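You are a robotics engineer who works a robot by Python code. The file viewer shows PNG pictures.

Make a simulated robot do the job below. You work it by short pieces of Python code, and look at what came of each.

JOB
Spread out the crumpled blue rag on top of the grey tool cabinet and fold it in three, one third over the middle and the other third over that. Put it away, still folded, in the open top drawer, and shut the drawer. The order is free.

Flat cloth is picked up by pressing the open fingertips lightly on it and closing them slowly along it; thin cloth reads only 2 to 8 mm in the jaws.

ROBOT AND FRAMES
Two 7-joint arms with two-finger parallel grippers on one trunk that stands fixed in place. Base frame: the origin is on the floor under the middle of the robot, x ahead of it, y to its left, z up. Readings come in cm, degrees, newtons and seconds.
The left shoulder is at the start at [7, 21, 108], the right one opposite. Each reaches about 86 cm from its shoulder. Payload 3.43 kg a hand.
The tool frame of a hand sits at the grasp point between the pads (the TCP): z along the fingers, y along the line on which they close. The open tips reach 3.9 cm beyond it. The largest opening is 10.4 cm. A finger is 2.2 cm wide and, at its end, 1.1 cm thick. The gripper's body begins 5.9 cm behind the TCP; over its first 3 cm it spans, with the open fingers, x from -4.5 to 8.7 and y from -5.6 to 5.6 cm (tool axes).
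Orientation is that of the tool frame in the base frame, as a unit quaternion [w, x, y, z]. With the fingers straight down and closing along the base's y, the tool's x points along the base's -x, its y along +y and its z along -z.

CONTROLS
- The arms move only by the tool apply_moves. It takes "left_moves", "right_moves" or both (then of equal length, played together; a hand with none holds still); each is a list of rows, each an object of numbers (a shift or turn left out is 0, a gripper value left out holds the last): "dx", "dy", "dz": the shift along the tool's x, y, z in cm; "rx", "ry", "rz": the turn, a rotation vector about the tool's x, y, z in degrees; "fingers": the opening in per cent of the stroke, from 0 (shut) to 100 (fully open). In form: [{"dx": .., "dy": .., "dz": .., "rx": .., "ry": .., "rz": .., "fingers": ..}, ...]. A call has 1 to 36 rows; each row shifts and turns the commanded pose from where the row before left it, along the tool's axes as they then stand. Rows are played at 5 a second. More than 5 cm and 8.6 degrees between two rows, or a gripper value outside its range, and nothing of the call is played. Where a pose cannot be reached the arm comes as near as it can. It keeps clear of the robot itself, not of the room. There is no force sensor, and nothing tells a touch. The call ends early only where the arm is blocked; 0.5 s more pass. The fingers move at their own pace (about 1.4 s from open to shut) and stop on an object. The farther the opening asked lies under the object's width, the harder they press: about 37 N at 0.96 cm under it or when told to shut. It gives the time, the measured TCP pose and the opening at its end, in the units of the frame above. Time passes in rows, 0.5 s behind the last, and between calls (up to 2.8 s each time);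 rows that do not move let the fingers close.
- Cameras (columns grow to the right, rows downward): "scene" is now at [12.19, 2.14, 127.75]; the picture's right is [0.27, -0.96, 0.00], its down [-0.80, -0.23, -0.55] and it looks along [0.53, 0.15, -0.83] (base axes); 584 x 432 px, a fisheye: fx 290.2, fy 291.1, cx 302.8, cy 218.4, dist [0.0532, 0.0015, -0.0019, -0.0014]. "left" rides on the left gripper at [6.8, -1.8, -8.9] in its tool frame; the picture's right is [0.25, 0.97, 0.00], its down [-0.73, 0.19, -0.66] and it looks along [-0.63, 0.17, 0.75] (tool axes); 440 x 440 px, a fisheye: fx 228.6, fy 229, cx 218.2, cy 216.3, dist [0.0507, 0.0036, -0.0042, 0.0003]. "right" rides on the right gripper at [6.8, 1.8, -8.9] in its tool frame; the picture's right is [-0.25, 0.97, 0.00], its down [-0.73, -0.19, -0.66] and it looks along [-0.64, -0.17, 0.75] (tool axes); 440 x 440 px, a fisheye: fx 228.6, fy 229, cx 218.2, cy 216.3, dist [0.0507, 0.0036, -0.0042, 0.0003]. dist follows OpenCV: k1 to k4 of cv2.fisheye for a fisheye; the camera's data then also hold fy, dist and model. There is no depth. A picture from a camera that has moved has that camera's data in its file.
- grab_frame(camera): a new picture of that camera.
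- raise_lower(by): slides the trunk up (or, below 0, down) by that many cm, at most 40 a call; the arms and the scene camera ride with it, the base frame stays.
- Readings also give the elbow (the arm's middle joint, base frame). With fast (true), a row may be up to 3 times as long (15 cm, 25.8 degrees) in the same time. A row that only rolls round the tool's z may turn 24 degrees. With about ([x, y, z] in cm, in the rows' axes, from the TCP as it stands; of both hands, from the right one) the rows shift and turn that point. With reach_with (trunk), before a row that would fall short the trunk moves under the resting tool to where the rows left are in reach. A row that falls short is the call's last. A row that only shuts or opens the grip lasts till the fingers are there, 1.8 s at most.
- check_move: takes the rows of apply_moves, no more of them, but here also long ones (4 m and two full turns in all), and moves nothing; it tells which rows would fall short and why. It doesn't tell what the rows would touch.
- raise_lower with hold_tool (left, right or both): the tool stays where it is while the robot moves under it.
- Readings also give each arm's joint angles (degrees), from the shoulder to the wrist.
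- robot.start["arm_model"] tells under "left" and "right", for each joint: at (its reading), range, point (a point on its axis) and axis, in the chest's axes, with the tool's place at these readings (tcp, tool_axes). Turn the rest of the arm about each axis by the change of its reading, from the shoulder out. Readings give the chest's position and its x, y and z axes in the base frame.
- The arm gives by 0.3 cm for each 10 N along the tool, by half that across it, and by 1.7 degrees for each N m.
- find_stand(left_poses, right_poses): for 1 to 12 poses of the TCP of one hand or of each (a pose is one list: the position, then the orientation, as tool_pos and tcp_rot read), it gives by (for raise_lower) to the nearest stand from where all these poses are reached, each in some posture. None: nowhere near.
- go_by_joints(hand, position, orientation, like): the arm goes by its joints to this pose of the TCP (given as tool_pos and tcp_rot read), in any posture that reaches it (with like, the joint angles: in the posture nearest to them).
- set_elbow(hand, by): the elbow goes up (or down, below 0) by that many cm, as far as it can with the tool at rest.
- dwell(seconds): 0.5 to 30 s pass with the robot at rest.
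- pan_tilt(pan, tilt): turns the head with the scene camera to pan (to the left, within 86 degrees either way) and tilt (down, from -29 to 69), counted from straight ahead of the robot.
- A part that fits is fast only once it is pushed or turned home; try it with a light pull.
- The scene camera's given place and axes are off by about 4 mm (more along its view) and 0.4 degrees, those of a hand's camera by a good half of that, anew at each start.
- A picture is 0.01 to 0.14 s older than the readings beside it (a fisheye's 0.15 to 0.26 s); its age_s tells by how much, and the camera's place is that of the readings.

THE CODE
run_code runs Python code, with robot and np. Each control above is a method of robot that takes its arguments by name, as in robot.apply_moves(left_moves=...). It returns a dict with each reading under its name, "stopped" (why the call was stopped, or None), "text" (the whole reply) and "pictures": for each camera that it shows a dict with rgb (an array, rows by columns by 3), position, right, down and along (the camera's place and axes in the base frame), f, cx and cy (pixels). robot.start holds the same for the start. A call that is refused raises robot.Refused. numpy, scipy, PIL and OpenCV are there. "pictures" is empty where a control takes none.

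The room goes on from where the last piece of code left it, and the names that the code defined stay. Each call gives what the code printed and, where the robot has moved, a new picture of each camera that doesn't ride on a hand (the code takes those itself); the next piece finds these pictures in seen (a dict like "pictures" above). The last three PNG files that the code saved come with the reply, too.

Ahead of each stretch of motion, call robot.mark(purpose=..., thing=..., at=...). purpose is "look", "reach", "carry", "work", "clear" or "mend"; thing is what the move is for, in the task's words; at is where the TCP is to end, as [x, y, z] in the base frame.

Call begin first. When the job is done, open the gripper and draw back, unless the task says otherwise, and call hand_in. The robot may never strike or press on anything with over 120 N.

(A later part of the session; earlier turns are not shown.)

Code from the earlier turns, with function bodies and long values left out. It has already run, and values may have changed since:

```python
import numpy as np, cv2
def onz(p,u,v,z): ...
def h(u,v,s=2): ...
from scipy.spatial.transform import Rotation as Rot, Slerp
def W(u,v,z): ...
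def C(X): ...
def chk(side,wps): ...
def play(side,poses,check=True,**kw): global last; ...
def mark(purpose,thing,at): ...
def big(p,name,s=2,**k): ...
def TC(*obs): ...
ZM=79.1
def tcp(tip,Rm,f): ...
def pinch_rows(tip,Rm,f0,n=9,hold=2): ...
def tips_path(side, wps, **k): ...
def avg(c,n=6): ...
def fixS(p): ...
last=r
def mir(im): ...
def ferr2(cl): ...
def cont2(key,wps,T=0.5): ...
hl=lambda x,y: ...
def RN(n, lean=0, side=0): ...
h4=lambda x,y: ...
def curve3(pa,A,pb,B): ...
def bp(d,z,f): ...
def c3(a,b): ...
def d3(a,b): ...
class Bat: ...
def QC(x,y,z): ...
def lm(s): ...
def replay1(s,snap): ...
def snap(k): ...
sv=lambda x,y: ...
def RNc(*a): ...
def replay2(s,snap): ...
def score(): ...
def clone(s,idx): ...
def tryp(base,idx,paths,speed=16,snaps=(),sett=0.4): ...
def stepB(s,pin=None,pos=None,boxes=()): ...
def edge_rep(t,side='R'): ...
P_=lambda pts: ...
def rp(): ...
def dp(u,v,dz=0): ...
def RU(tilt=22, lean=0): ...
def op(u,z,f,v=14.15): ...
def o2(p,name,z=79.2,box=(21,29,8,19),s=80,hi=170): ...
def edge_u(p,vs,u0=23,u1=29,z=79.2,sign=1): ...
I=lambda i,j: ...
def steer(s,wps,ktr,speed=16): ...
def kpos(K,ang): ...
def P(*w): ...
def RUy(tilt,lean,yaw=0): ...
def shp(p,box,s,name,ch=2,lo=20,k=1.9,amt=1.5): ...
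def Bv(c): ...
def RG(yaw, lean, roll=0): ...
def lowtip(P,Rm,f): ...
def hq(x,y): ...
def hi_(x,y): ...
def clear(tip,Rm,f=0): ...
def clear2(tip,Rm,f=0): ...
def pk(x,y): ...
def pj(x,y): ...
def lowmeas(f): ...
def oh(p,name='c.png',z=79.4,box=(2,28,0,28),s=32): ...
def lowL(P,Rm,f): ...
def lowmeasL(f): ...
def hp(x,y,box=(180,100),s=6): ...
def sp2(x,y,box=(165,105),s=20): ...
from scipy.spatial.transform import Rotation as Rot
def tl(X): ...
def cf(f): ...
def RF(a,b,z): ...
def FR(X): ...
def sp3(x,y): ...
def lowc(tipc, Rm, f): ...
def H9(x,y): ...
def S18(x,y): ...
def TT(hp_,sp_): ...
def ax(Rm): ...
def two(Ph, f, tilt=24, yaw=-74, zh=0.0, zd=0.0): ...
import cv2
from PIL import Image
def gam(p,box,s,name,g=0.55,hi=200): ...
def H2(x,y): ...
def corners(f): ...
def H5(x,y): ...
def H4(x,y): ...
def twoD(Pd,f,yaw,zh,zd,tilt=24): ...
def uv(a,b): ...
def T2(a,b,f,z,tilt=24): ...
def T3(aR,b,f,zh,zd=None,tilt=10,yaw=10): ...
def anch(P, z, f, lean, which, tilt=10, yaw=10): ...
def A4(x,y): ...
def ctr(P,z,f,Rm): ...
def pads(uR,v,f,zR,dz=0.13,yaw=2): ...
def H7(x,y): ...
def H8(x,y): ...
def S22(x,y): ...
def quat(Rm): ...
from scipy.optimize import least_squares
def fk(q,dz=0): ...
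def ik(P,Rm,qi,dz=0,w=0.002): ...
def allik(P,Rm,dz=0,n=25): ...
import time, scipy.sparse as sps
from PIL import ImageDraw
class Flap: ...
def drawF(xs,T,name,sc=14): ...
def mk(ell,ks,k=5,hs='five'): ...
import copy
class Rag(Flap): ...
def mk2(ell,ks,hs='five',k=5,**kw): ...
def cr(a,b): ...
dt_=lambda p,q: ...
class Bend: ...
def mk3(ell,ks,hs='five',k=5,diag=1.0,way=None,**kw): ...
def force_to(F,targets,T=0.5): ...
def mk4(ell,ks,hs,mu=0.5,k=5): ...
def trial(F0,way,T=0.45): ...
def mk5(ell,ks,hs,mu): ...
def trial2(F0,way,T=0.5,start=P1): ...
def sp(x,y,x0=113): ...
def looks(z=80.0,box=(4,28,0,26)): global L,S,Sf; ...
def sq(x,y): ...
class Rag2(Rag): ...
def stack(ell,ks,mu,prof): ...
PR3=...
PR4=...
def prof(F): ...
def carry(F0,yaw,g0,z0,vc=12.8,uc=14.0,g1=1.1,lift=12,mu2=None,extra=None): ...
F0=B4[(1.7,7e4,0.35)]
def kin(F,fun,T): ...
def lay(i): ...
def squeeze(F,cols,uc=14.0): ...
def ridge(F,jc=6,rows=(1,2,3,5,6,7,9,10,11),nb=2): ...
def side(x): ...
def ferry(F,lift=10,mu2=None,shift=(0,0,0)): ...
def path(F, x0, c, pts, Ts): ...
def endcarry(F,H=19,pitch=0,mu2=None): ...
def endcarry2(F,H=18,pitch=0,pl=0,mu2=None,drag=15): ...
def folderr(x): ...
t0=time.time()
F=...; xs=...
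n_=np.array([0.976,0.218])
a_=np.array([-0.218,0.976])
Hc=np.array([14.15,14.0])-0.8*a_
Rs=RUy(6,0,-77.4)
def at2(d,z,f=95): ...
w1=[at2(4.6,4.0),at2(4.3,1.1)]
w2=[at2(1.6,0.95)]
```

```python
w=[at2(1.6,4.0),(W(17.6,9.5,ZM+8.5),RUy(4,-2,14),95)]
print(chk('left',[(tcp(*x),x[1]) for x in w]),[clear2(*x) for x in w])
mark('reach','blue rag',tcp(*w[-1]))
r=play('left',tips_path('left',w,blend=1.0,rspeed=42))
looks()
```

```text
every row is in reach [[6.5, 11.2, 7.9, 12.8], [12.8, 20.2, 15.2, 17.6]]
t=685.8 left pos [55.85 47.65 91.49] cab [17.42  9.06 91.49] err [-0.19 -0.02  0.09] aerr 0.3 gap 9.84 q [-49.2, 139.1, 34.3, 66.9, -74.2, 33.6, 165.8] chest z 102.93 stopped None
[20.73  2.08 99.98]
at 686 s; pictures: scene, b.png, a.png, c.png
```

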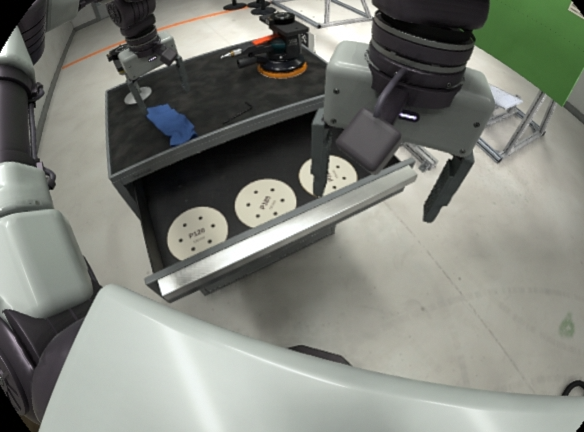

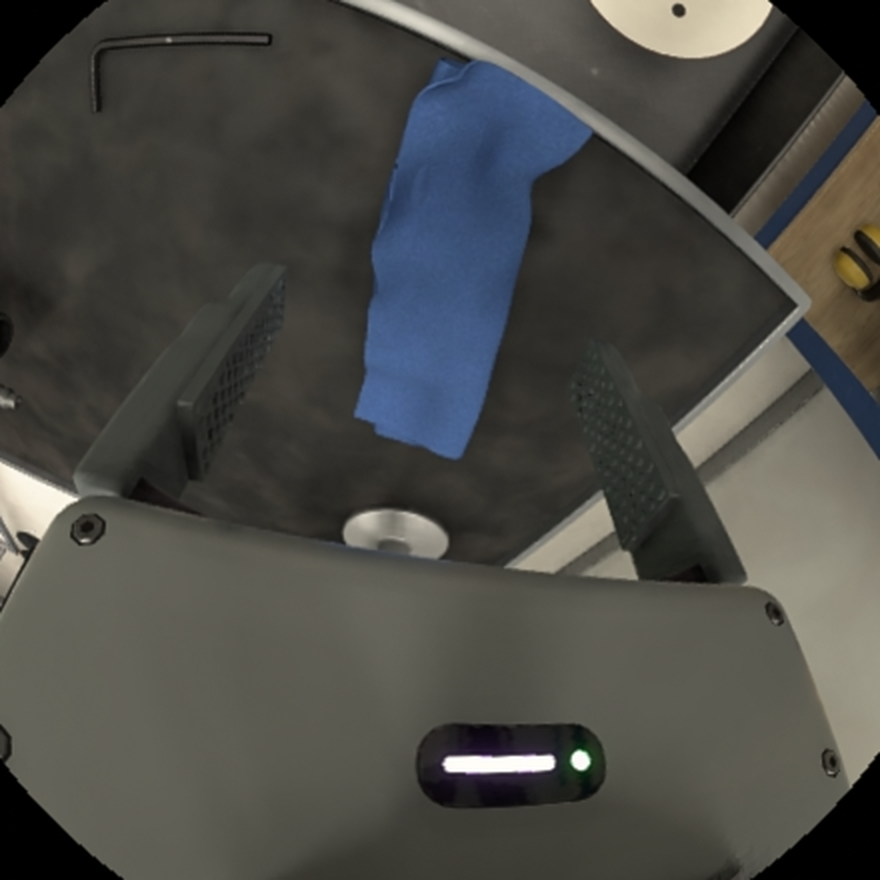

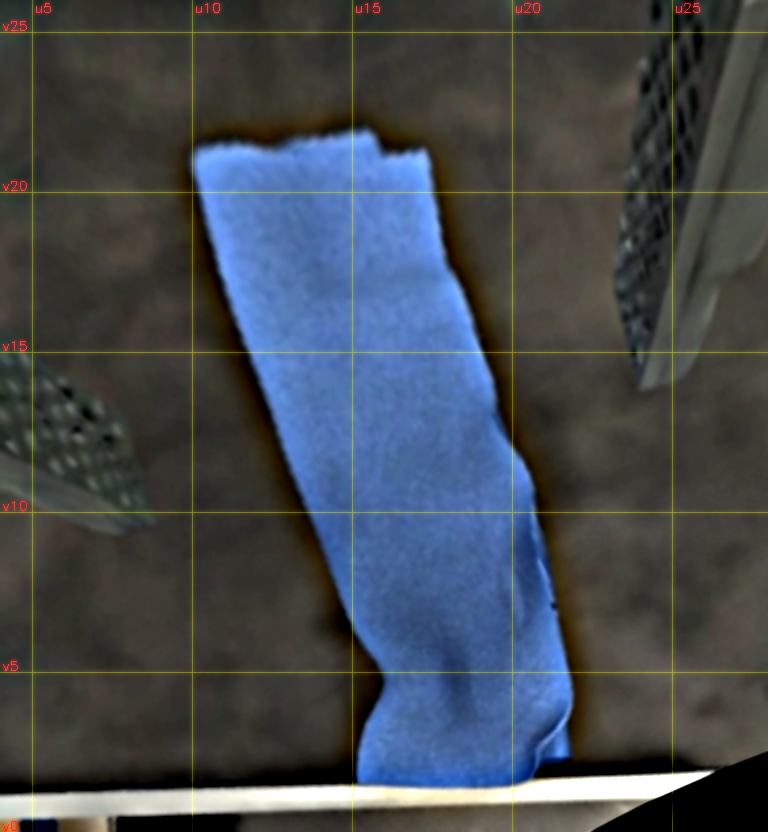

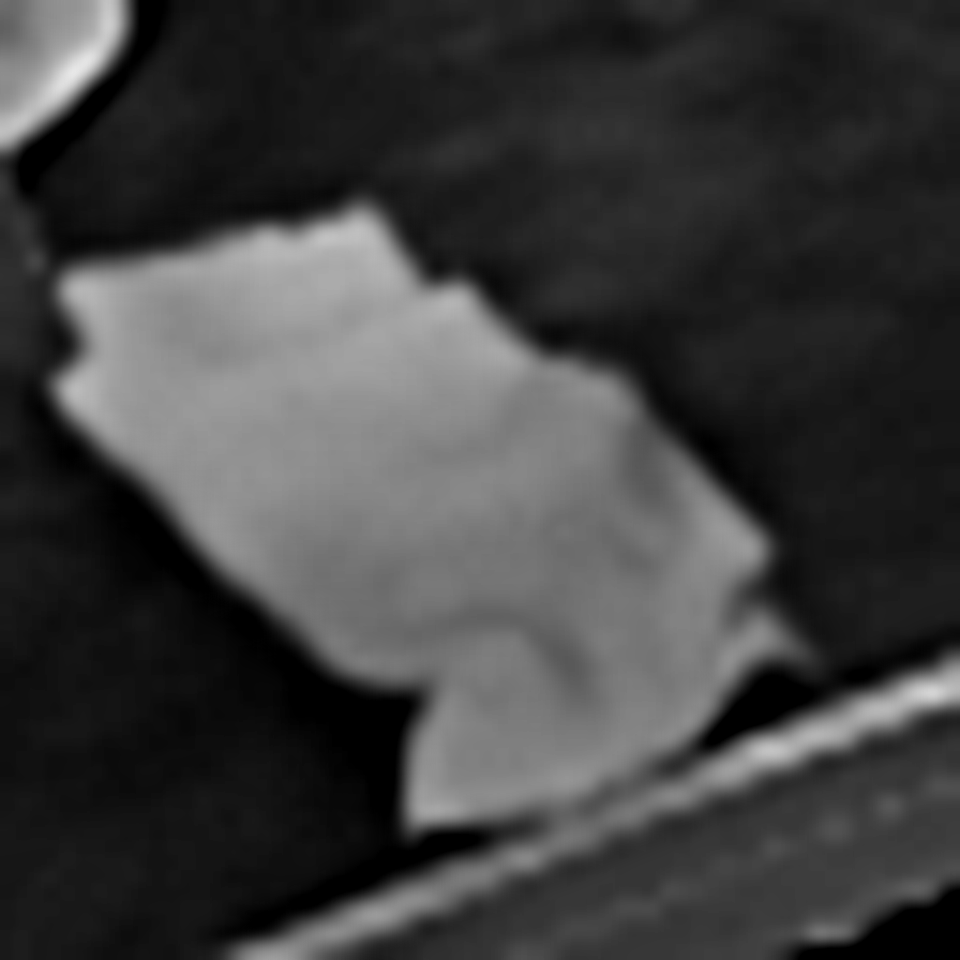

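```python
def xsec(xs,name,j=4,sc=30):
    im=Image.new('RGB',(int(10*sc)*len(xs[0]),int(8*sc)*len(xs)),'white'); d=ImageDraw.Draw(im)
    for r_,row in enumerate(xs):
        for k,x in enumerate(row):
            p=x[j::13]; P2=[((a[0]-9)*sc+k*10*sc,(7.5-a[2])*sc+r_*8*sc) for a in p]
            d.line(P2[:5],fill=(255,0,0),width=3); d.line(P2[4:9],fill=(0,0,0),width=3); d.line(P2[8:],fill=(0,0,255),width=3)
    im.save(name)
PRm=[(17.6,1.5),(15.9,1.4),(14.2,1.2),(12.45,1.3),(11.0,1.2),(12.22,0),(13.98,0),(15.74,0),(17.4,0.6),(15.9,1.2),(14.3,0.5),(12.6,0.3),(11.6,0.9)]
rows=[]; FQ=[]
t0=time.time()
for pr in (PR4,PR3,PRm):
    F=stack(1.8,7e4,0.35,pr); F.muf=1.5; vc=2.2+3.6*1.76; row=[F.x.copy()]; gs=[9,5.5,3.5,1.3]; uc=14.3
    for g0,g1 in zip(gs[:-1],gs[1:]):
        F.jaws([(uc,vc,-0.4,0,0,0,g0),(uc,vc,-0.4,0,0,0,g1)],0.4); row.append(F.x.copy())
    rows.append(row); FQ.append(F)
xsec(rows,'b.png'); drawF([f.x for f in FQ],F.T,'c.png'); print(time.time()-t0)
```

```text
12.594645023345947
at 686 s; pictures: b.png, c.png
```

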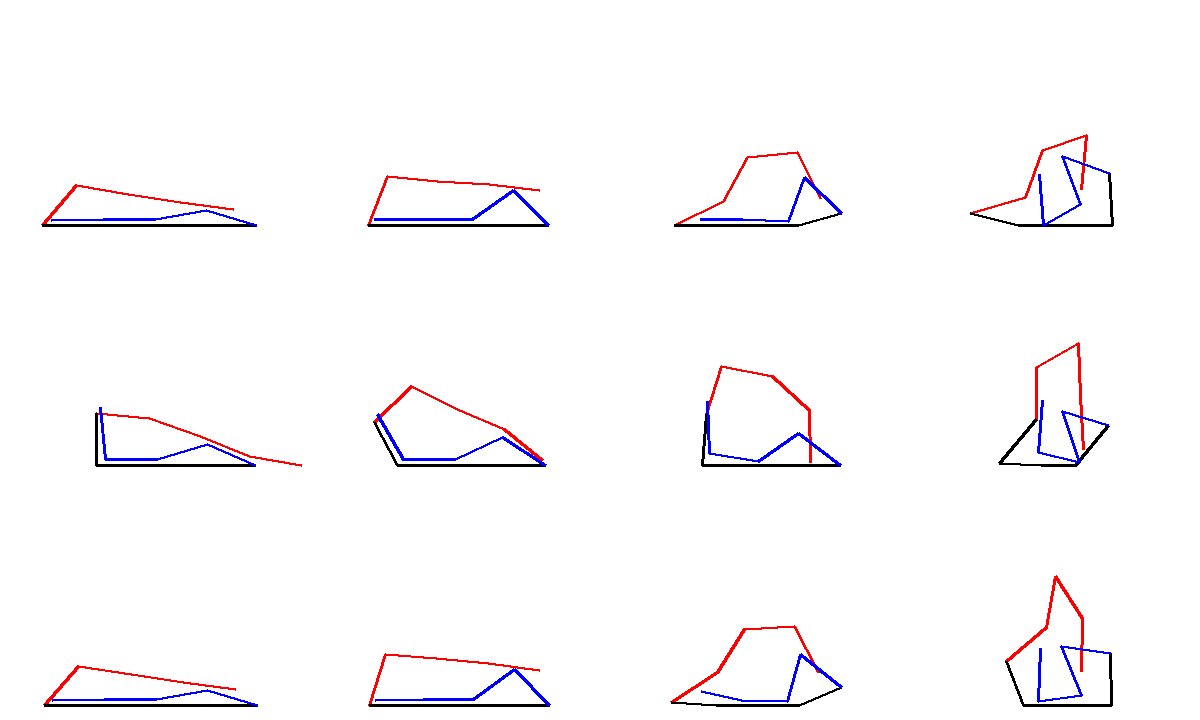

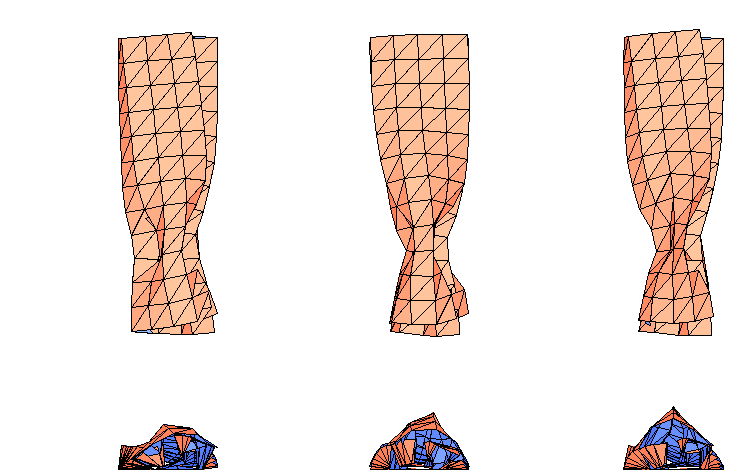

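```python
def ridgecarry(F0,jc,nb,pitch=0,mu2=None,back=1.5,pe=-20):
    F=copy.deepcopy(F0); ridge(F,jc,nb=nb); x0=F.x[F.held].copy(); c=x0.mean(0); c[2]=0; H=18
    path(F,x0,c,[(0,0,0),(2,7,pitch/2),(6,H,pitch)],[0.5,0.7]); F.settle(0.7); x=F.x.copy(); zl=x[:,2].min(); x[:,2]-=zl; out=[side(x)]
    if mu2: F.mu=mu2
    h0=H-zl; sh=(jc-nb)*1.76; drag=h0+1
    path(F,x0,c,[(6,H,pitch),(6,h0+0.3,pitch),(6-drag*0.35,h0-2.5,pitch),(6-drag*0.75,max(h0*0.45,sh+1.5),0),(6-drag*0.95,sh+0.3,pe),(6-drag*0.95+back,0.3,pe)],[0.3,0.45,0.5,0.4,0.4]); F.held=None; F.settle(0.6,False); x=F.x.copy(); x[:,1]+=drag-6; out.append(x)
    print(jc,nb,pitch,'hang',round(h0,1),'err',folderr(F.x)); return out
t0=time.time(); xs=[]
for jc,nb,pitch in ((2,2,0),(3,2,0),(4,2,0),(2,2,45),(3,2,45),(4,2,45)):
    xs+=ridgecarry(F0,jc,nb,pitch)
drawF(xs[:6],F.T,'a.png',12); drawF(xs[6:],F.T,'b.png',12); print(time.time()-t0)
```

```text
2 2 0 hang 14.7 err [ 1.7  3.8  0.2  0.6 19. ]
3 2 0 hang 12.8 err [ 1.3  3.4  0.1  0.3 21.8]
4 2 0 hang 10.9 err [ 1.1  3.2  0.3  0.4 13.5]
2 2 45 hang 14.5 err [ 1.7  3.7  0.2  0.6 19.6]
3 2 45 hang 12.6 err [ 1.4  3.5  0.2  0.4 21.9]
4 2 45 hang 10.7 err [ 1.2  3.4  0.3  0.5 13.4]
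65.16307210922241
at 686 s; pictures: a.png, b.png
```

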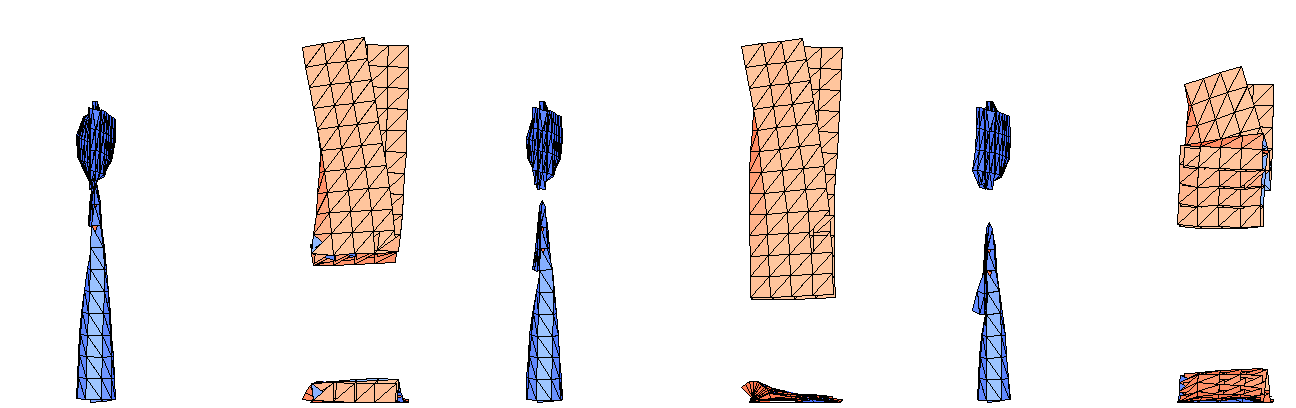

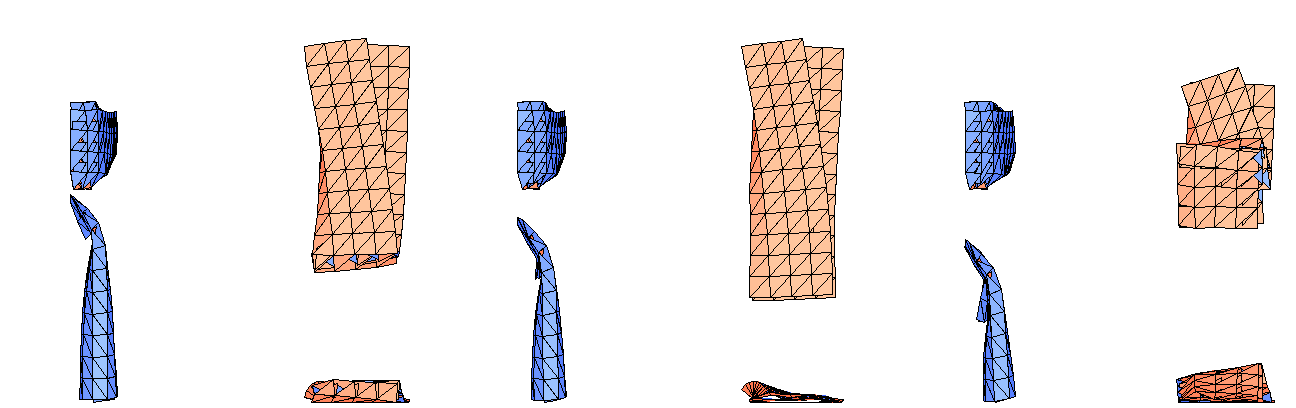

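```python
def ridgecarry2(F0,jc,nb,sg=1,pitch=0,mu2=None,back=1.5,pe=-25,rows=(1,2,3,5,6,7,9,10,11)):
    F=copy.deepcopy(F0); ridge(F,jc,rows=rows,nb=nb); x0=F.x[F.held].copy(); c=x0.mean(0); c[2]=0; H=18
    pt=lambda L_:[(sg*p[0],p[1],sg*p[2]) for p in L_]
    path(F,x0,c,pt([(0,0,0),(2,7,pitch/2),(6,H,pitch)]),[0.5,0.7]); F.settle(0.7); x=F.x.copy(); zl=x[:,2].min(); x[:,2]-=zl; out=[side(x)]
    if mu2: F.mu=mu2
    h0=H-zl; sh=((jc if sg>0 else 12-jc)-nb)*1.76; drag=h0+1
    path(F,x0,c,pt([(6,H,pitch),(6,h0+0.3,pitch),(6-drag*0.35,h0-2.5,pitch),(6-drag*0.75,max(h0*0.45,sh+2.0),0),(6-drag*0.95,sh+0.8,pe),(6-drag*0.95+back,0.3,pe)]),[0.3,0.45,0.5,0.4,0.4]); F.held=None; F.settle(0.6,False); x=F.x.copy(); x[:,1]+=sg*(drag-6); out.append(x)
    print(jc,nb,pitch,'hang',round(h0,1),'err',folderr(F.x)); return out
t0=time.time(); xs=[]
F1=stack(1.55,1e5,0.35,PR4); F2=stack(1.9,5e4,0.35,PR4)
for Fq,jc,sg in ((F0,9,-1),(F1,9,-1),(F2,9,-1),(F0,8,-1),(F1,3,1),(F2,3,1)):
    xs+=ridgecarry2(Fq,jc,2,sg)
drawF(xs[:6],F.T,'a.png',12); drawF(xs[6:],F.T,'b.png',12); print(time.time()-t0)
```

```text
9 2 0 hang 12.7 err [ 0.8  1.3  0.4  1.2 19.1]
9 2 0 hang 12.6 err [ 0.3  0.4  0.1  0.4 11.2]
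9 2 0 hang 12.9 err [ 0.8  1.8  0.5  1.5 21.7]
8 2 0 hang 10.9 err [ 0.3  0.5  0.1  0.3 10.8]
3 2 0 hang 12.6 err [ 0.5  1.1  0.1  0.5 15.5]
3 2 0 hang 13.0 err [ 2.2  4.2  0.2  0.4 21.7]
73.2563099861145
at 686 s; pictures: a.png, b.png
```

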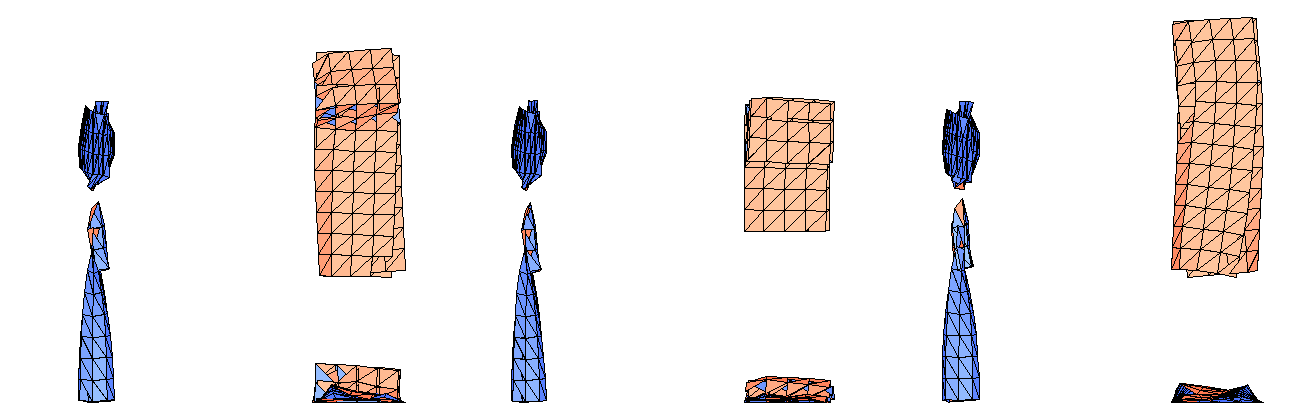

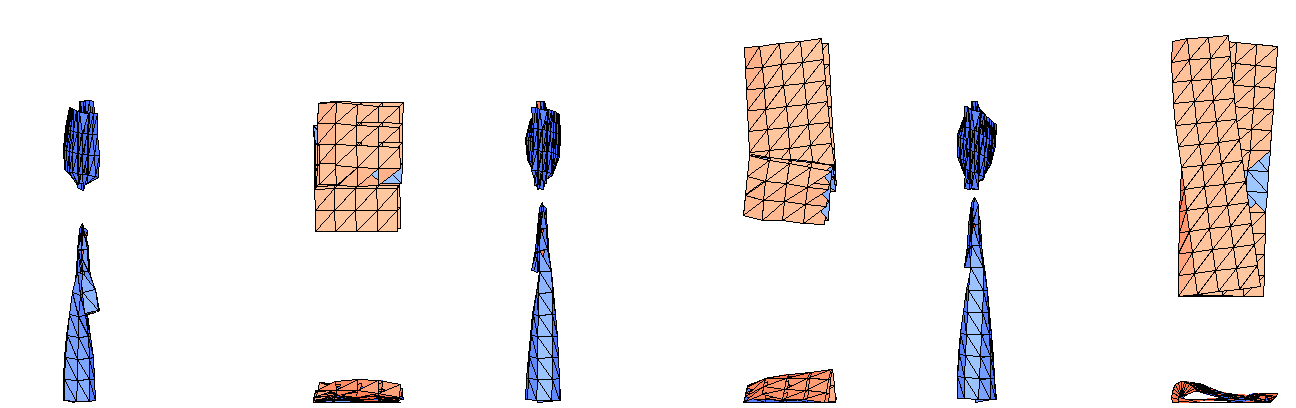

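```python
CH=np.array(last['chest position']); CA=np.array(last['chest axes']).T
ax_=np.array([-0.326,0.945]); nn_=np.array([0.945,0.326]); BE=np.array([13.2,21.55]); G=BE-5.3*ax_; print('grip',G)
ZF=66.4
seq=[('grip',W(G[0]+0.9,G[1]+0.3,ZM),RUy(14,0,-71),72),('lift',W(17.5,12,ZM+15.5),RUy(14,0,-62),0),('over',W(27,-4.3,ZM+15.5),RUy(14,0,-5),0),('touch',W(29,-4.3,ZF+13),RUy(14,0,0),0),
 ('mid',W(21,-4.3,ZF+7),RUy(14,0,0),0),('low',W(16,-4.3,ZF+3),RUy(14,10,0),0),('kick',W(15,-4.3,ZF+2.2),RUy(14,20,0),0),('kick',W(15,-4.3,ZF+2.2),RUy(14,28,0),0),('down',W(16.5,-4.3,ZF),RUy(14,0,0),0)]
for dz in (0,-8):
    q=np.array(last['left_joint angles']); p0,R0,_=fk(q)
    for nm,t,Rm,f in seq:
        P=tcp(t,Rm,f); sl=Slerp([0,1],Rot.from_matrix([R0,Rm]))
        for s_ in (0.33,0.66,1): q,e=ik(p0+(P-p0)*s_,sl(s_).as_matrix(),q,dz if nm not in('grip','lift') else 0)
        p0,R0=P,Rm; print(dz,nm,round(e,2),q.round(0),clear2(t,Rm,f) if nm in('grip','lift') else '',C(fk(q,dz)[2]).round(0))
```

```text
grip [14.9278 16.5415]
0 grip 0.0 [-61. 136.  16.  54. -34.  48.  90.] [3.1, 8.8, 3.1, 7.0] [  2. -10. 113.]
0 lift 0.0 [-39. 142.  14.  65. -50.  50.  98.] [11.6, 15.8, 17.3, 21.3] [  1. -15. 123.]
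0 over 2.96 [-44. 144.  54.  91. -83.  24. 171.]  [  5. -15. 123.]
0 touch 6.76 [-65. 141.  60.  86. -78.  12. 171.]  [  7. -11. 114.]
0 mid 6.37 [-65. 124.  52. 104. -66.  -1. 171.]  [ -3. -10. 110.]
0 low 6.42 [-65. 126.  42. 104. -65.  -3. 171.]  [ -2. -10. 110.]
0 kick 7.51 [-65. 135.  36.  99. -68.   3. 171.]  [  3. -10. 112.]
0 kick 8.34 [-65. 144.  31.  94. -70.  10. 171.]  [  8. -11. 113.]
0 down 5.1 [-65. 119.  36. 110. -50. -11. 171.]  [ -7. -11. 108.]
-8 grip 0.0 [-61. 136.  16.  54. -34.  48.  90.] [3.1, 8.8, 3.1, 7.0] [  2. -10. 105.]
-8 lift 0.0 [-39. 142.  14.  65. -50.  50.  98.] [11.6, 15.8, 17.3, 21.3] [  1. -15. 115.]
-8 over 1.55 [-34. 146.  49.  90. -83.  31. 171.]  [  3. -19. 120.]
-8 touch 5.52 [-58. 144.  61.  84. -83.  17. 171.]  [  8. -12. 110.]
-8 mid 5.69 [-65. 125.  68. 101. -83.   4. 171.]  [ -3. -10. 103.]
-8 low 5.56 [-65. 125.  58. 102. -83.   2. 171.]  [ -2. -10. 103.]
-8 kick 5.89 [-64. 136.  48.  96. -83.   7. 171.]  [  4. -10. 105.]
-8 kick 5.83 [-65. 146.  40.  90. -83.  13. 171.]  [ 10. -11. 106.]
-8 down 4.98 [-65. 115.  57. 110. -72.  -4. 171.]  [ -8. -11. 101.]
at 686 s; pictures: none, as the robot has not moved
```

```python
def runseq(seq,q,dzs,verbose=False):
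    p0,R0,_=fk(q); es=[]; d0=0
    for (nm,t,Rm,f),dz in zip(seq,dzs):
        P=tcp(t,Rm,f); sl=Slerp([0,1],Rot.from_matrix([R0,Rm]))
        for s_ in (0.5,1): q,e=ik(p0+(P-p0)*s_,sl(s_).as_matrix(),q,d0+(dz-d0)*s_)
        p0,R0,d0=P,Rm,dz; es.append(round(float(e),1))
        if verbose: print(nm,round(e,2),q.round(0),C(fk(q,dz)[2]).round(0))
    return es,q
def landseq(yaw,E,tilt=14):
    d=np.array([np.cos(np.radians(yaw)),np.sin(np.radians(yaw))]); E=np.array(E); P=lambda s,z:W(*(E+s*d),z)
    return [('grip',W(G[0]+0.9,G[1]+0.3,ZM),RUy(14,0,-71),72),('lift',W(17.5,12,ZM+15.5),RUy(14,0,-62),0),('over',P(11,ZM+15.5),RUy(tilt,0,yaw),0),('touch',P(12.5,ZF+13),RUy(tilt,0,yaw),0),
     ('mid',P(4.5,ZF+7),RUy(tilt,0,yaw),0),('kick',P(-1.5,ZF+2.2),RUy(tilt,20,yaw),0),('down',P(0,ZF),RUy(tilt,0,yaw),0)]
qn=np.array(last['left_joint angles'])
for dz in (0,-10,-20):
    for yaw in (-10,-20,-30,-45):
        es,q=runseq(landseq(yaw,(15,-4.8)),qn,[0,0]+[dz]*5); print(dz,yaw,es,q.round(0))
```

```text
0 -10 [0.0, 0.0, 3.2, 5.4, 3.3, 4.8, 1.3] [-65. 121.  34. 115. -51. -16. 171.]
0 -20 [0.0, 0.0, 1.5, 3.6, 0.5, 2.2, 0.0] [-65. 121.  34. 116. -50. -17. 164.]
0 -30 [0.0, 0.0, 0.0, 1.7, 0.0, 0.0, 0.0] [-64. 119.  33. 116. -47. -16. 151.]
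0 -45 [0.0, 0.0, 0.0, 0.0, 0.0, 0.0, 0.0] [-56. 124.  17. 116. -33. -11. 135.]
-10 -10 [0.0, 0.0, 0.8, 4.4, 3.3, 3.8, 1.7] [-65. 113.  63. 118. -79.  -7. 171.]
-10 -20 [0.0, 0.0, 0.0, 2.8, 0.7, 1.5, 0.0] [-62. 113.  58. 121. -76.  -8. 166.]
-10 -30 [0.0, 0.0, 0.0, 1.1, 0.0, 0.0, 0.0] [-56. 112.  50. 121. -71.  -6. 154.]
-10 -45 [0.0, 0.0, 0.0, 0.0, 0.0, 0.0, 0.0] [-37. 122.  17. 121. -48.  -1. 139.]
-20 -10 [0.0, 0.0, 5.7, 2.0, 2.2, 2.3, 1.8] [-42. 118.  52. 117. -83.   8. 171.]
-20 -20 [0.0, 0.0, 4.5, 0.6, 0.0, 0.1, 0.0] [-34. 120.  41. 121. -76.   8. 167.]
-20 -30 [0.0, 0.0, 3.3, 0.0, 0.0, 0.0, 0.0] [-31. 119.  37. 121. -72.   9. 156.]
-20 -45 [0.0, 0.0, 1.6, 0.0, 0.0, 0.0, 0.0] [-29. 117.  35. 120. -70.  11. 138.]
at 686 s; pictures: none, as the robot has not moved
```

```python
Rg=RUy(12,0,-71); Gc=G-0.25*nn_
w=[ctr(Gc,3.5,73,Rg),ctr(Gc,-0.15,73,Rg)]
print(chk('left',[(tcp(*x),x[1]) for x in w]),[clear2(*x) for x in w])
mark('reach','blue rag',tcp(*w[-1]))
ps=tips_path('left',w[:1],rspeed=42)
r=play('left',ps)
looks()
print(corners(73))
```

```text
every row is in reach [[3.1, 8.6, 5.5, 11.1], [3.1, 8.8, 3.0, 7.4]]
t=688.8 left pos [59.18 54.42 86.25] cab [14.9  16.17 86.25] err [-0.25 -0.25  0.08] aerr 0.4 gap 7.57 q [-55.6, 138.3, 14.0, 54.5, -40.3, 51.2, 87.2] chest z 102.93 stopped None
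[ 7.31 11.7  93.62]
[[16.12, 12.01, 3.58], [13.32, 20.21, 3.58]]
at 689 s; pictures: scene, b.png, a.png, c.png
```

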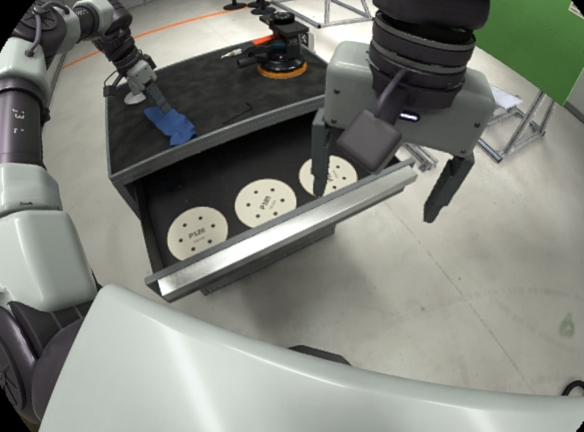

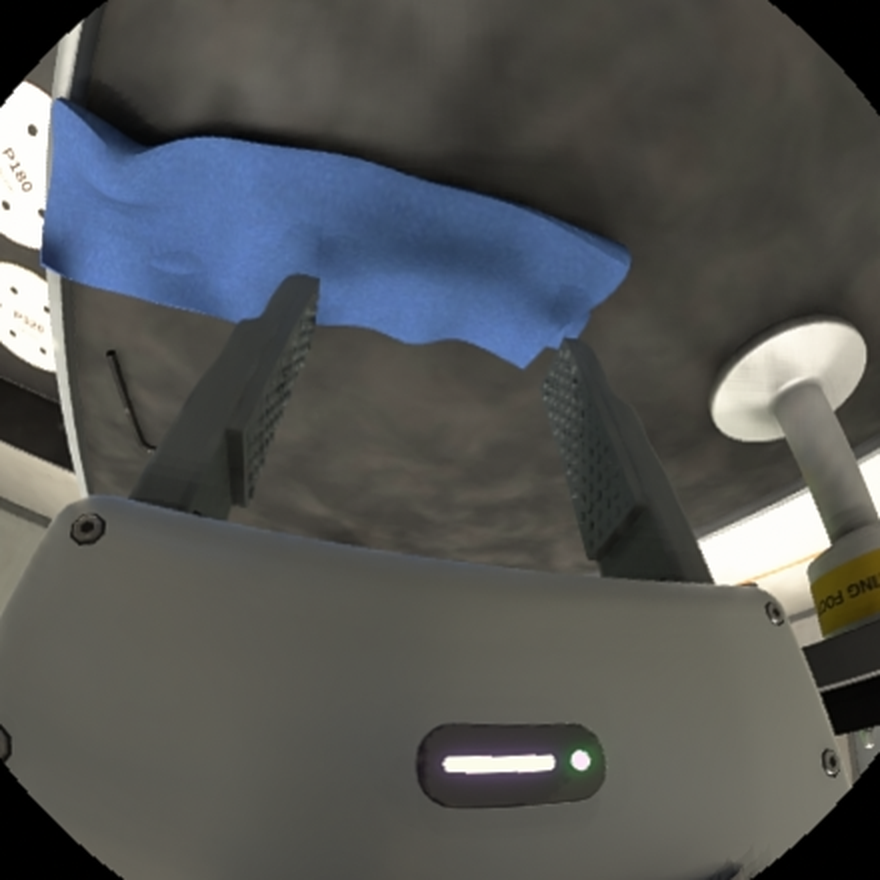

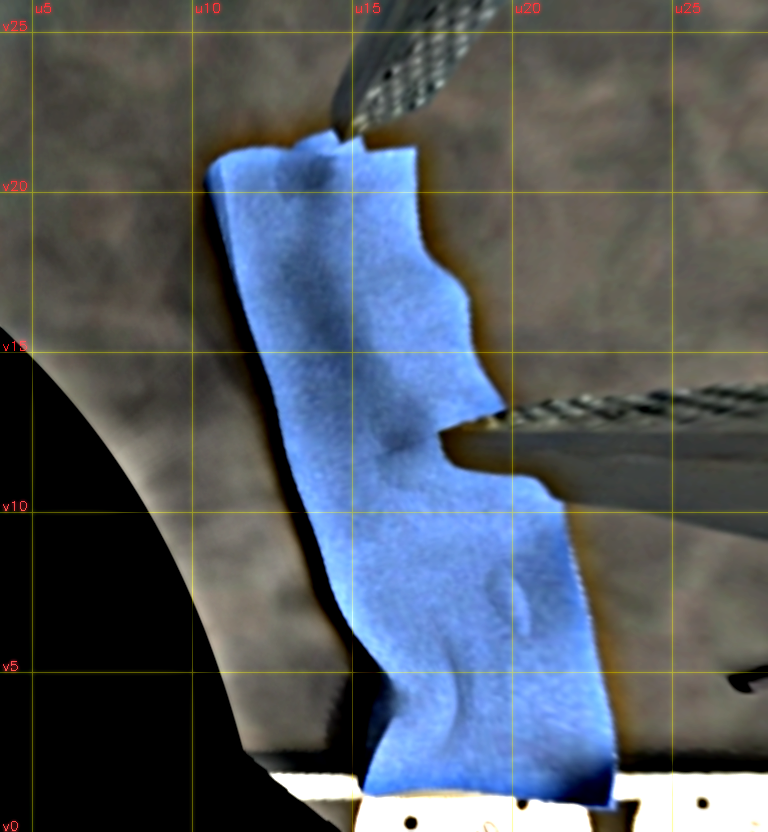

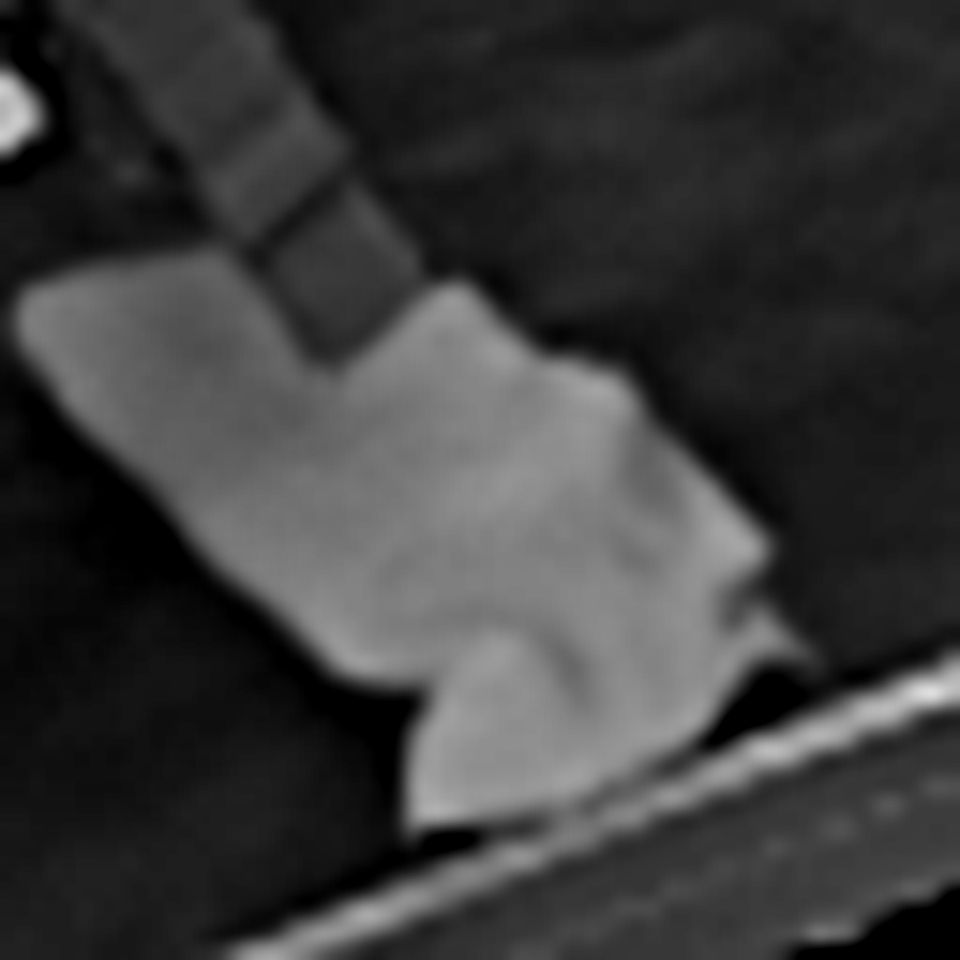

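```python
Gc2=Gc+0.15*ax_
w=ctr(Gc2,-0.15,73,Rg)
mark('reach','blue rag',tcp(w[0],Rg,0))
r=play('left',tips_path('left',[w],speed=6)+pinch_rows(w[0],Rg,73,n=14,hold=3))
print(corners(0))
looks()
```

```text
t=742.7 left pos [59.54 54.6  81.73] cab [15.02 16.55 81.73] err [-0.19 -0.09  0.42] aerr 0.3 gap 0.72 q [-61.7, 137.2, 17.0, 53.6, -37.1, 47.5, 88.8] chest z 103.04 stopped None
[[14.87, 15.55, 0.27], [14.28, 17.27, 0.28]]
[ 7.7  12.01 89.09]
at 743 s; pictures: scene, b.png, a.png, c.png
```

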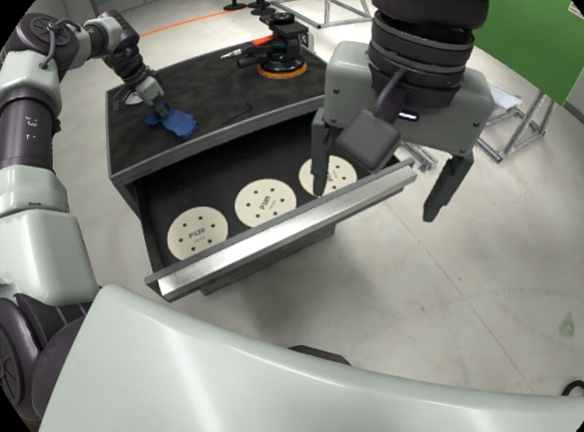

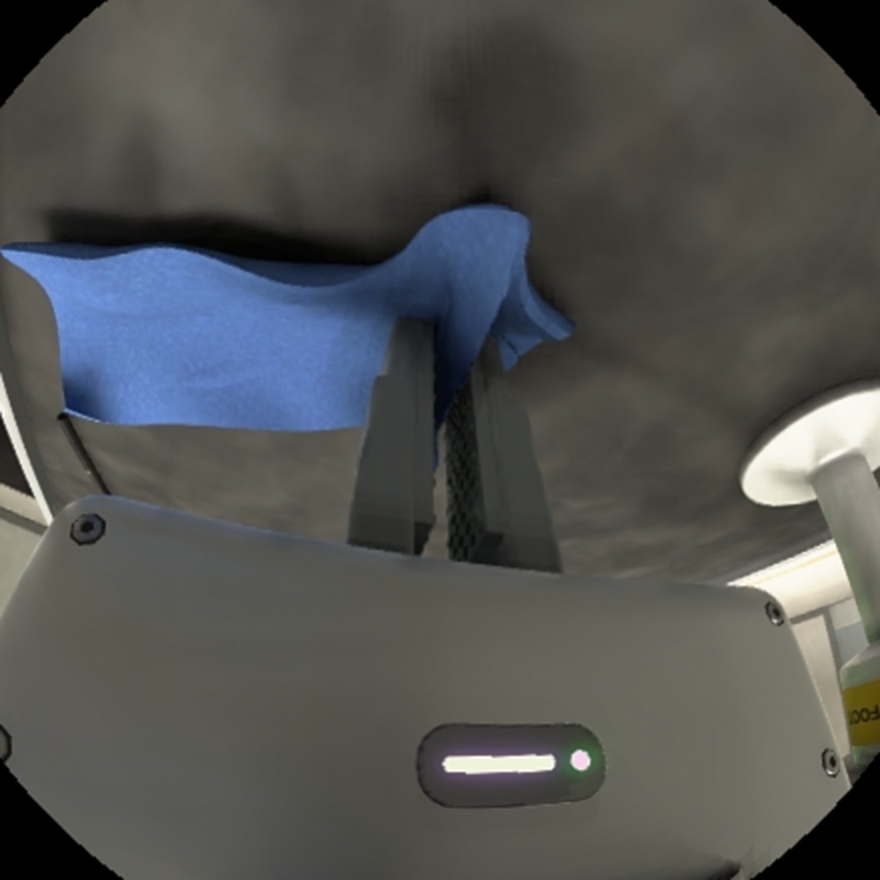

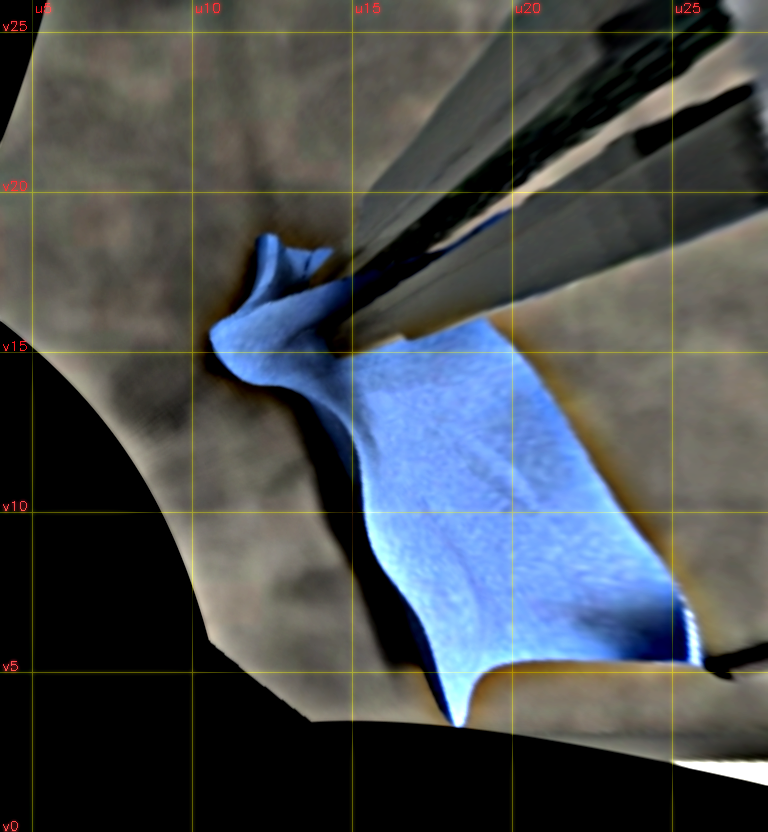

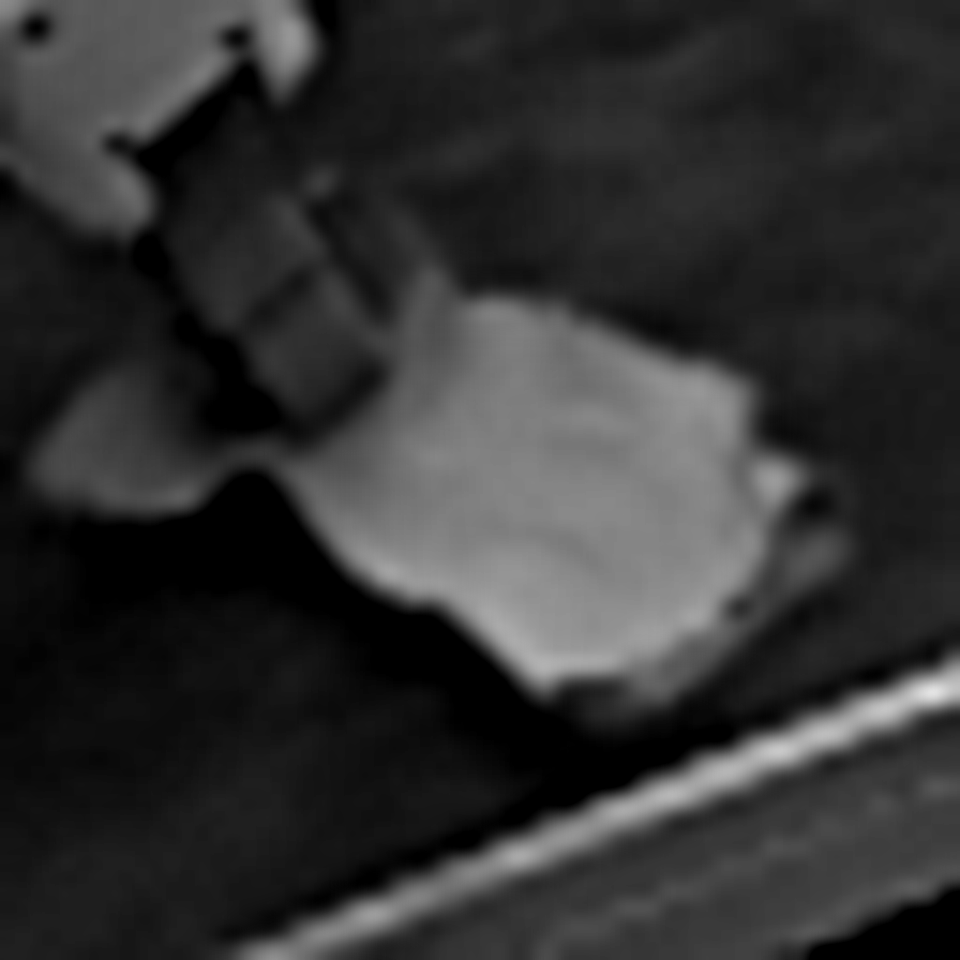

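```python
w=[(W(15.5,15.0,ZM+4.0),Rg,0),(W(17.0,11.5,ZM+10.5),RUy(12,0,-68),0),(W(18.8,7.5,ZM+16.0),RUy(12,0,-62),0)]
print(chk('left',[(tcp(*x),x[1]) for x in w]),[clear2(*x) for x in w])
mark('carry','blue rag',tcp(*w[-1]))
r=play('left',tips_path('left',w,speed=9,blend=1.5))
S=avg('scene',6); L=avg('left',6); Sf=fixS(S); big(L,'b.png',2)
def crop(S,box,name,s):
    im=np.array(Image.fromarray(S['rgb']).crop(box).resize(((box[2]-box[0])*s,(box[3]-box[1])*s),Image.LANCZOS)).astype(np.float32); im=im+1.0*(cv2.GaussianBlur(im,(0,0),s/4)-cv2.GaussianBlur(im,(0,0),s*1.3)); Image.fromarray((np.clip(im/200,0,1)**0.75*255).astype(np.uint8)).save(name)
crop(S,(115,50,215,160),'c.png',9)
```

```text
every row is in reach [[4.7, 10.3, 6.0, 10.2], [9.1, 14.3, 13.3, 16.7], [15.4, 20.2, 20.2, 22.2]]
t=745.8 left pos [54.89 45.67 97.25] cab [18.17  6.99 97.25] err [-0.37 -0.04 -0.01] aerr 0.3 gap 0.42 q [-32.9, 139.6, 19.2, 78.7, -56.8, 42.2, 102.1] chest z 102.99 stopped None
at 746 s; pictures: scene, b.png, c.png
```

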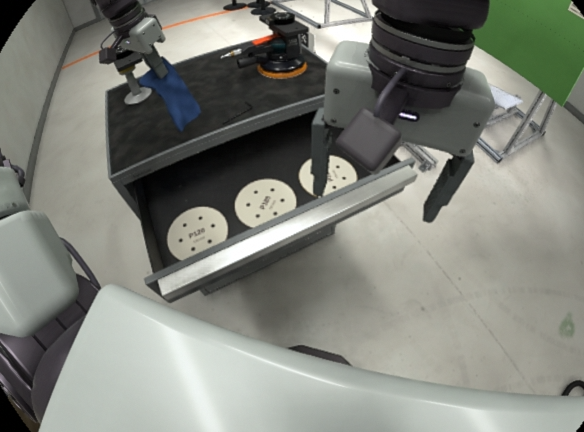

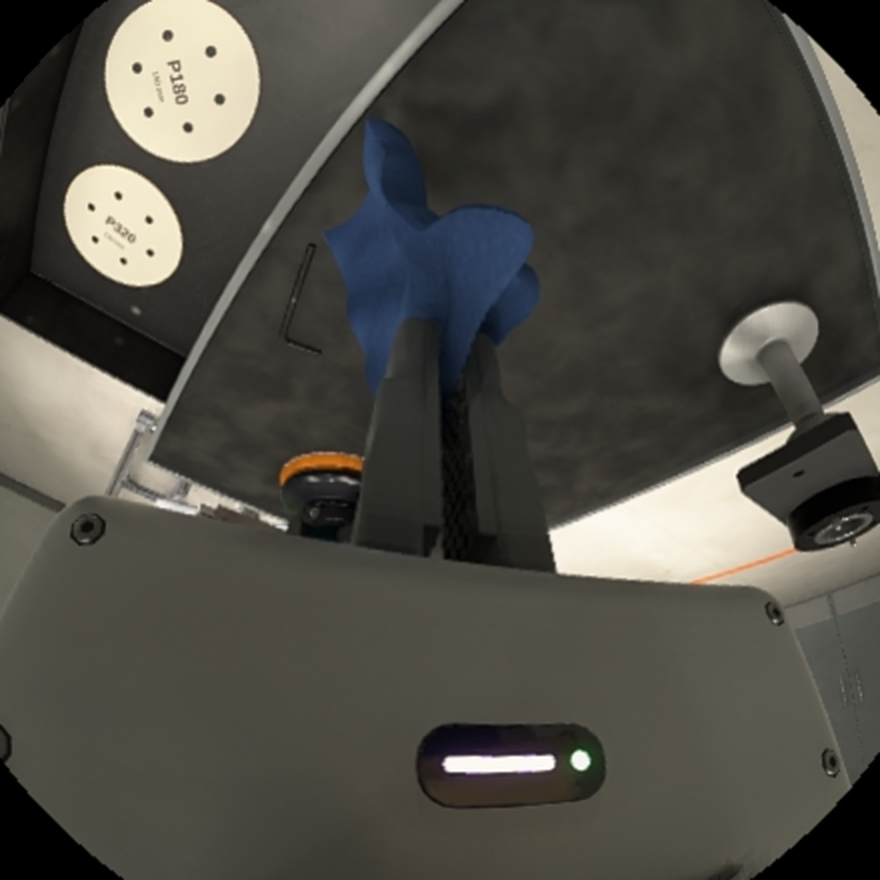

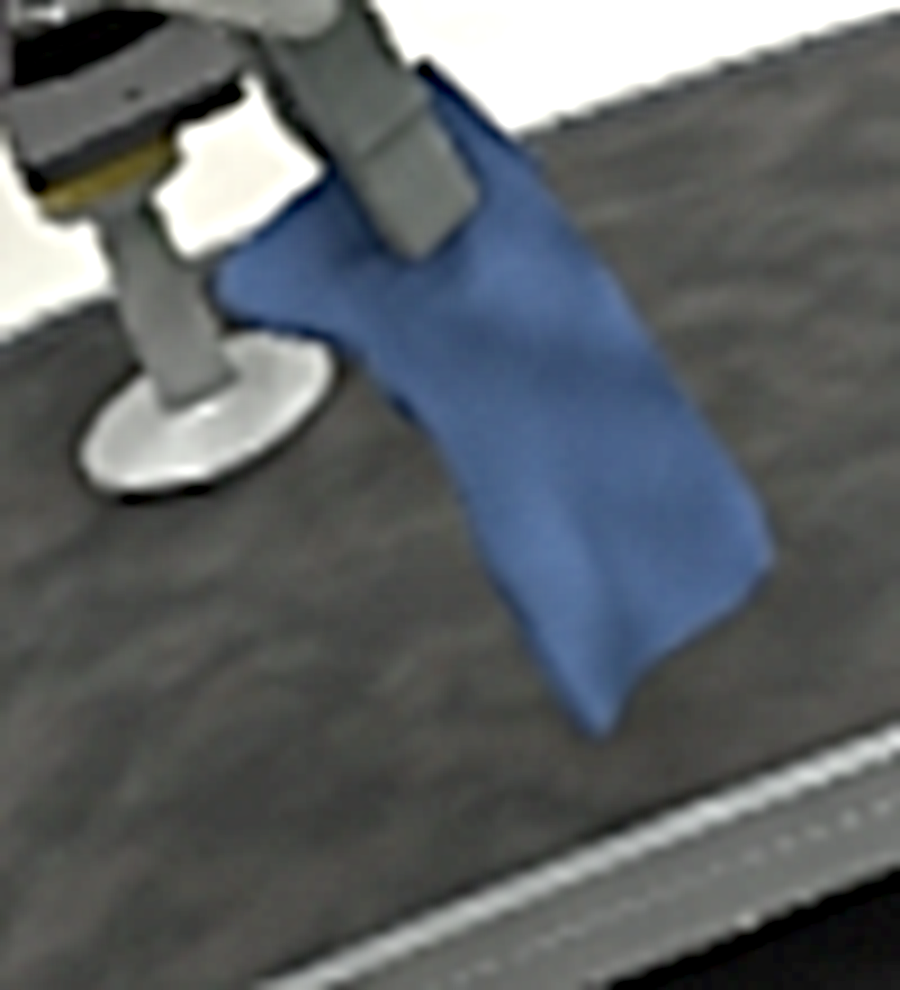

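```python
sc_=lambda x,y:(115+x/9-0.5,50+y/9-0.5)
print('hinge corner',TC((Sf,*sc_(598,738)),(L,*h(372,119))))
print('K0',TC((Sf,*sc_(772,560)),(L,*h(326,232))))
def disc(p,seed,thr=150):
    g=p['rgb'].astype(np.float32).mean(2); s=4; G_=cv2.resize(g,None,fx=s,fy=s,interpolation=cv2.INTER_CUBIC)
    from scipy import ndimage as ndi
    lab,n=ndi.label(G_>thr); m=ndi.binary_fill_holes(lab==lab[int(seed[1]*s),int(seed[0]*s)])
    c=max(cv2.findContours(m.astype(np.uint8),cv2.RETR_EXTERNAL,cv2.CHAIN_APPROX_NONE)[0],key=len)[:,0,:]
    pts=(c+0.5)/s-0.5; out=[]
    for z in (66,67):
        X=np.array([C(onz(p,x,y,z))[:2] for x,y in pts[::6]])
        r=least_squares(lambda a:np.linalg.norm(X-a[:2],axis=1)-a[2],[*X.mean(0),7.5],loss='cauchy',f_scale=0.1); out.append(r.x.round(2))
    z=66+(out[0][2]-7.5)/(out[0][2]-out[1][2]); return out,round(z,2)
print(disc(L,(110,25),140)); print(disc(L,(48,100),140))
print(disc(Sf,(180,238),140)); print(disc(Sf,(250,205),140))
gam(L,(150,50,280,210),6,'b.png',0.7,150)
```

```text
hinge corner (array([18.4 ,  2.2 , 82.74]), [0.11, 0.11])
K0 (array([23.87,  3.85, 84.67]), [0.09, 0.09])
([array([ 30.93, -12.75,   7.44]), array([ 30.42, -12.38,   7.24])], np.float64(65.7))
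([array([ 48.77, -12.61,   7.49]), array([ 47.81, -12.25,   7.3 ])], np.float64(65.95))
([array([ 12.72, -13.3 ,   7.39]), array([ 12.84, -14.02,   7.26])], np.float64(65.15))
([array([ 30.59, -13.16,   7.44]), array([ 30.4 , -13.87,   7.31])], np.float64(65.54))
at 746 s; pictures: b.png
```

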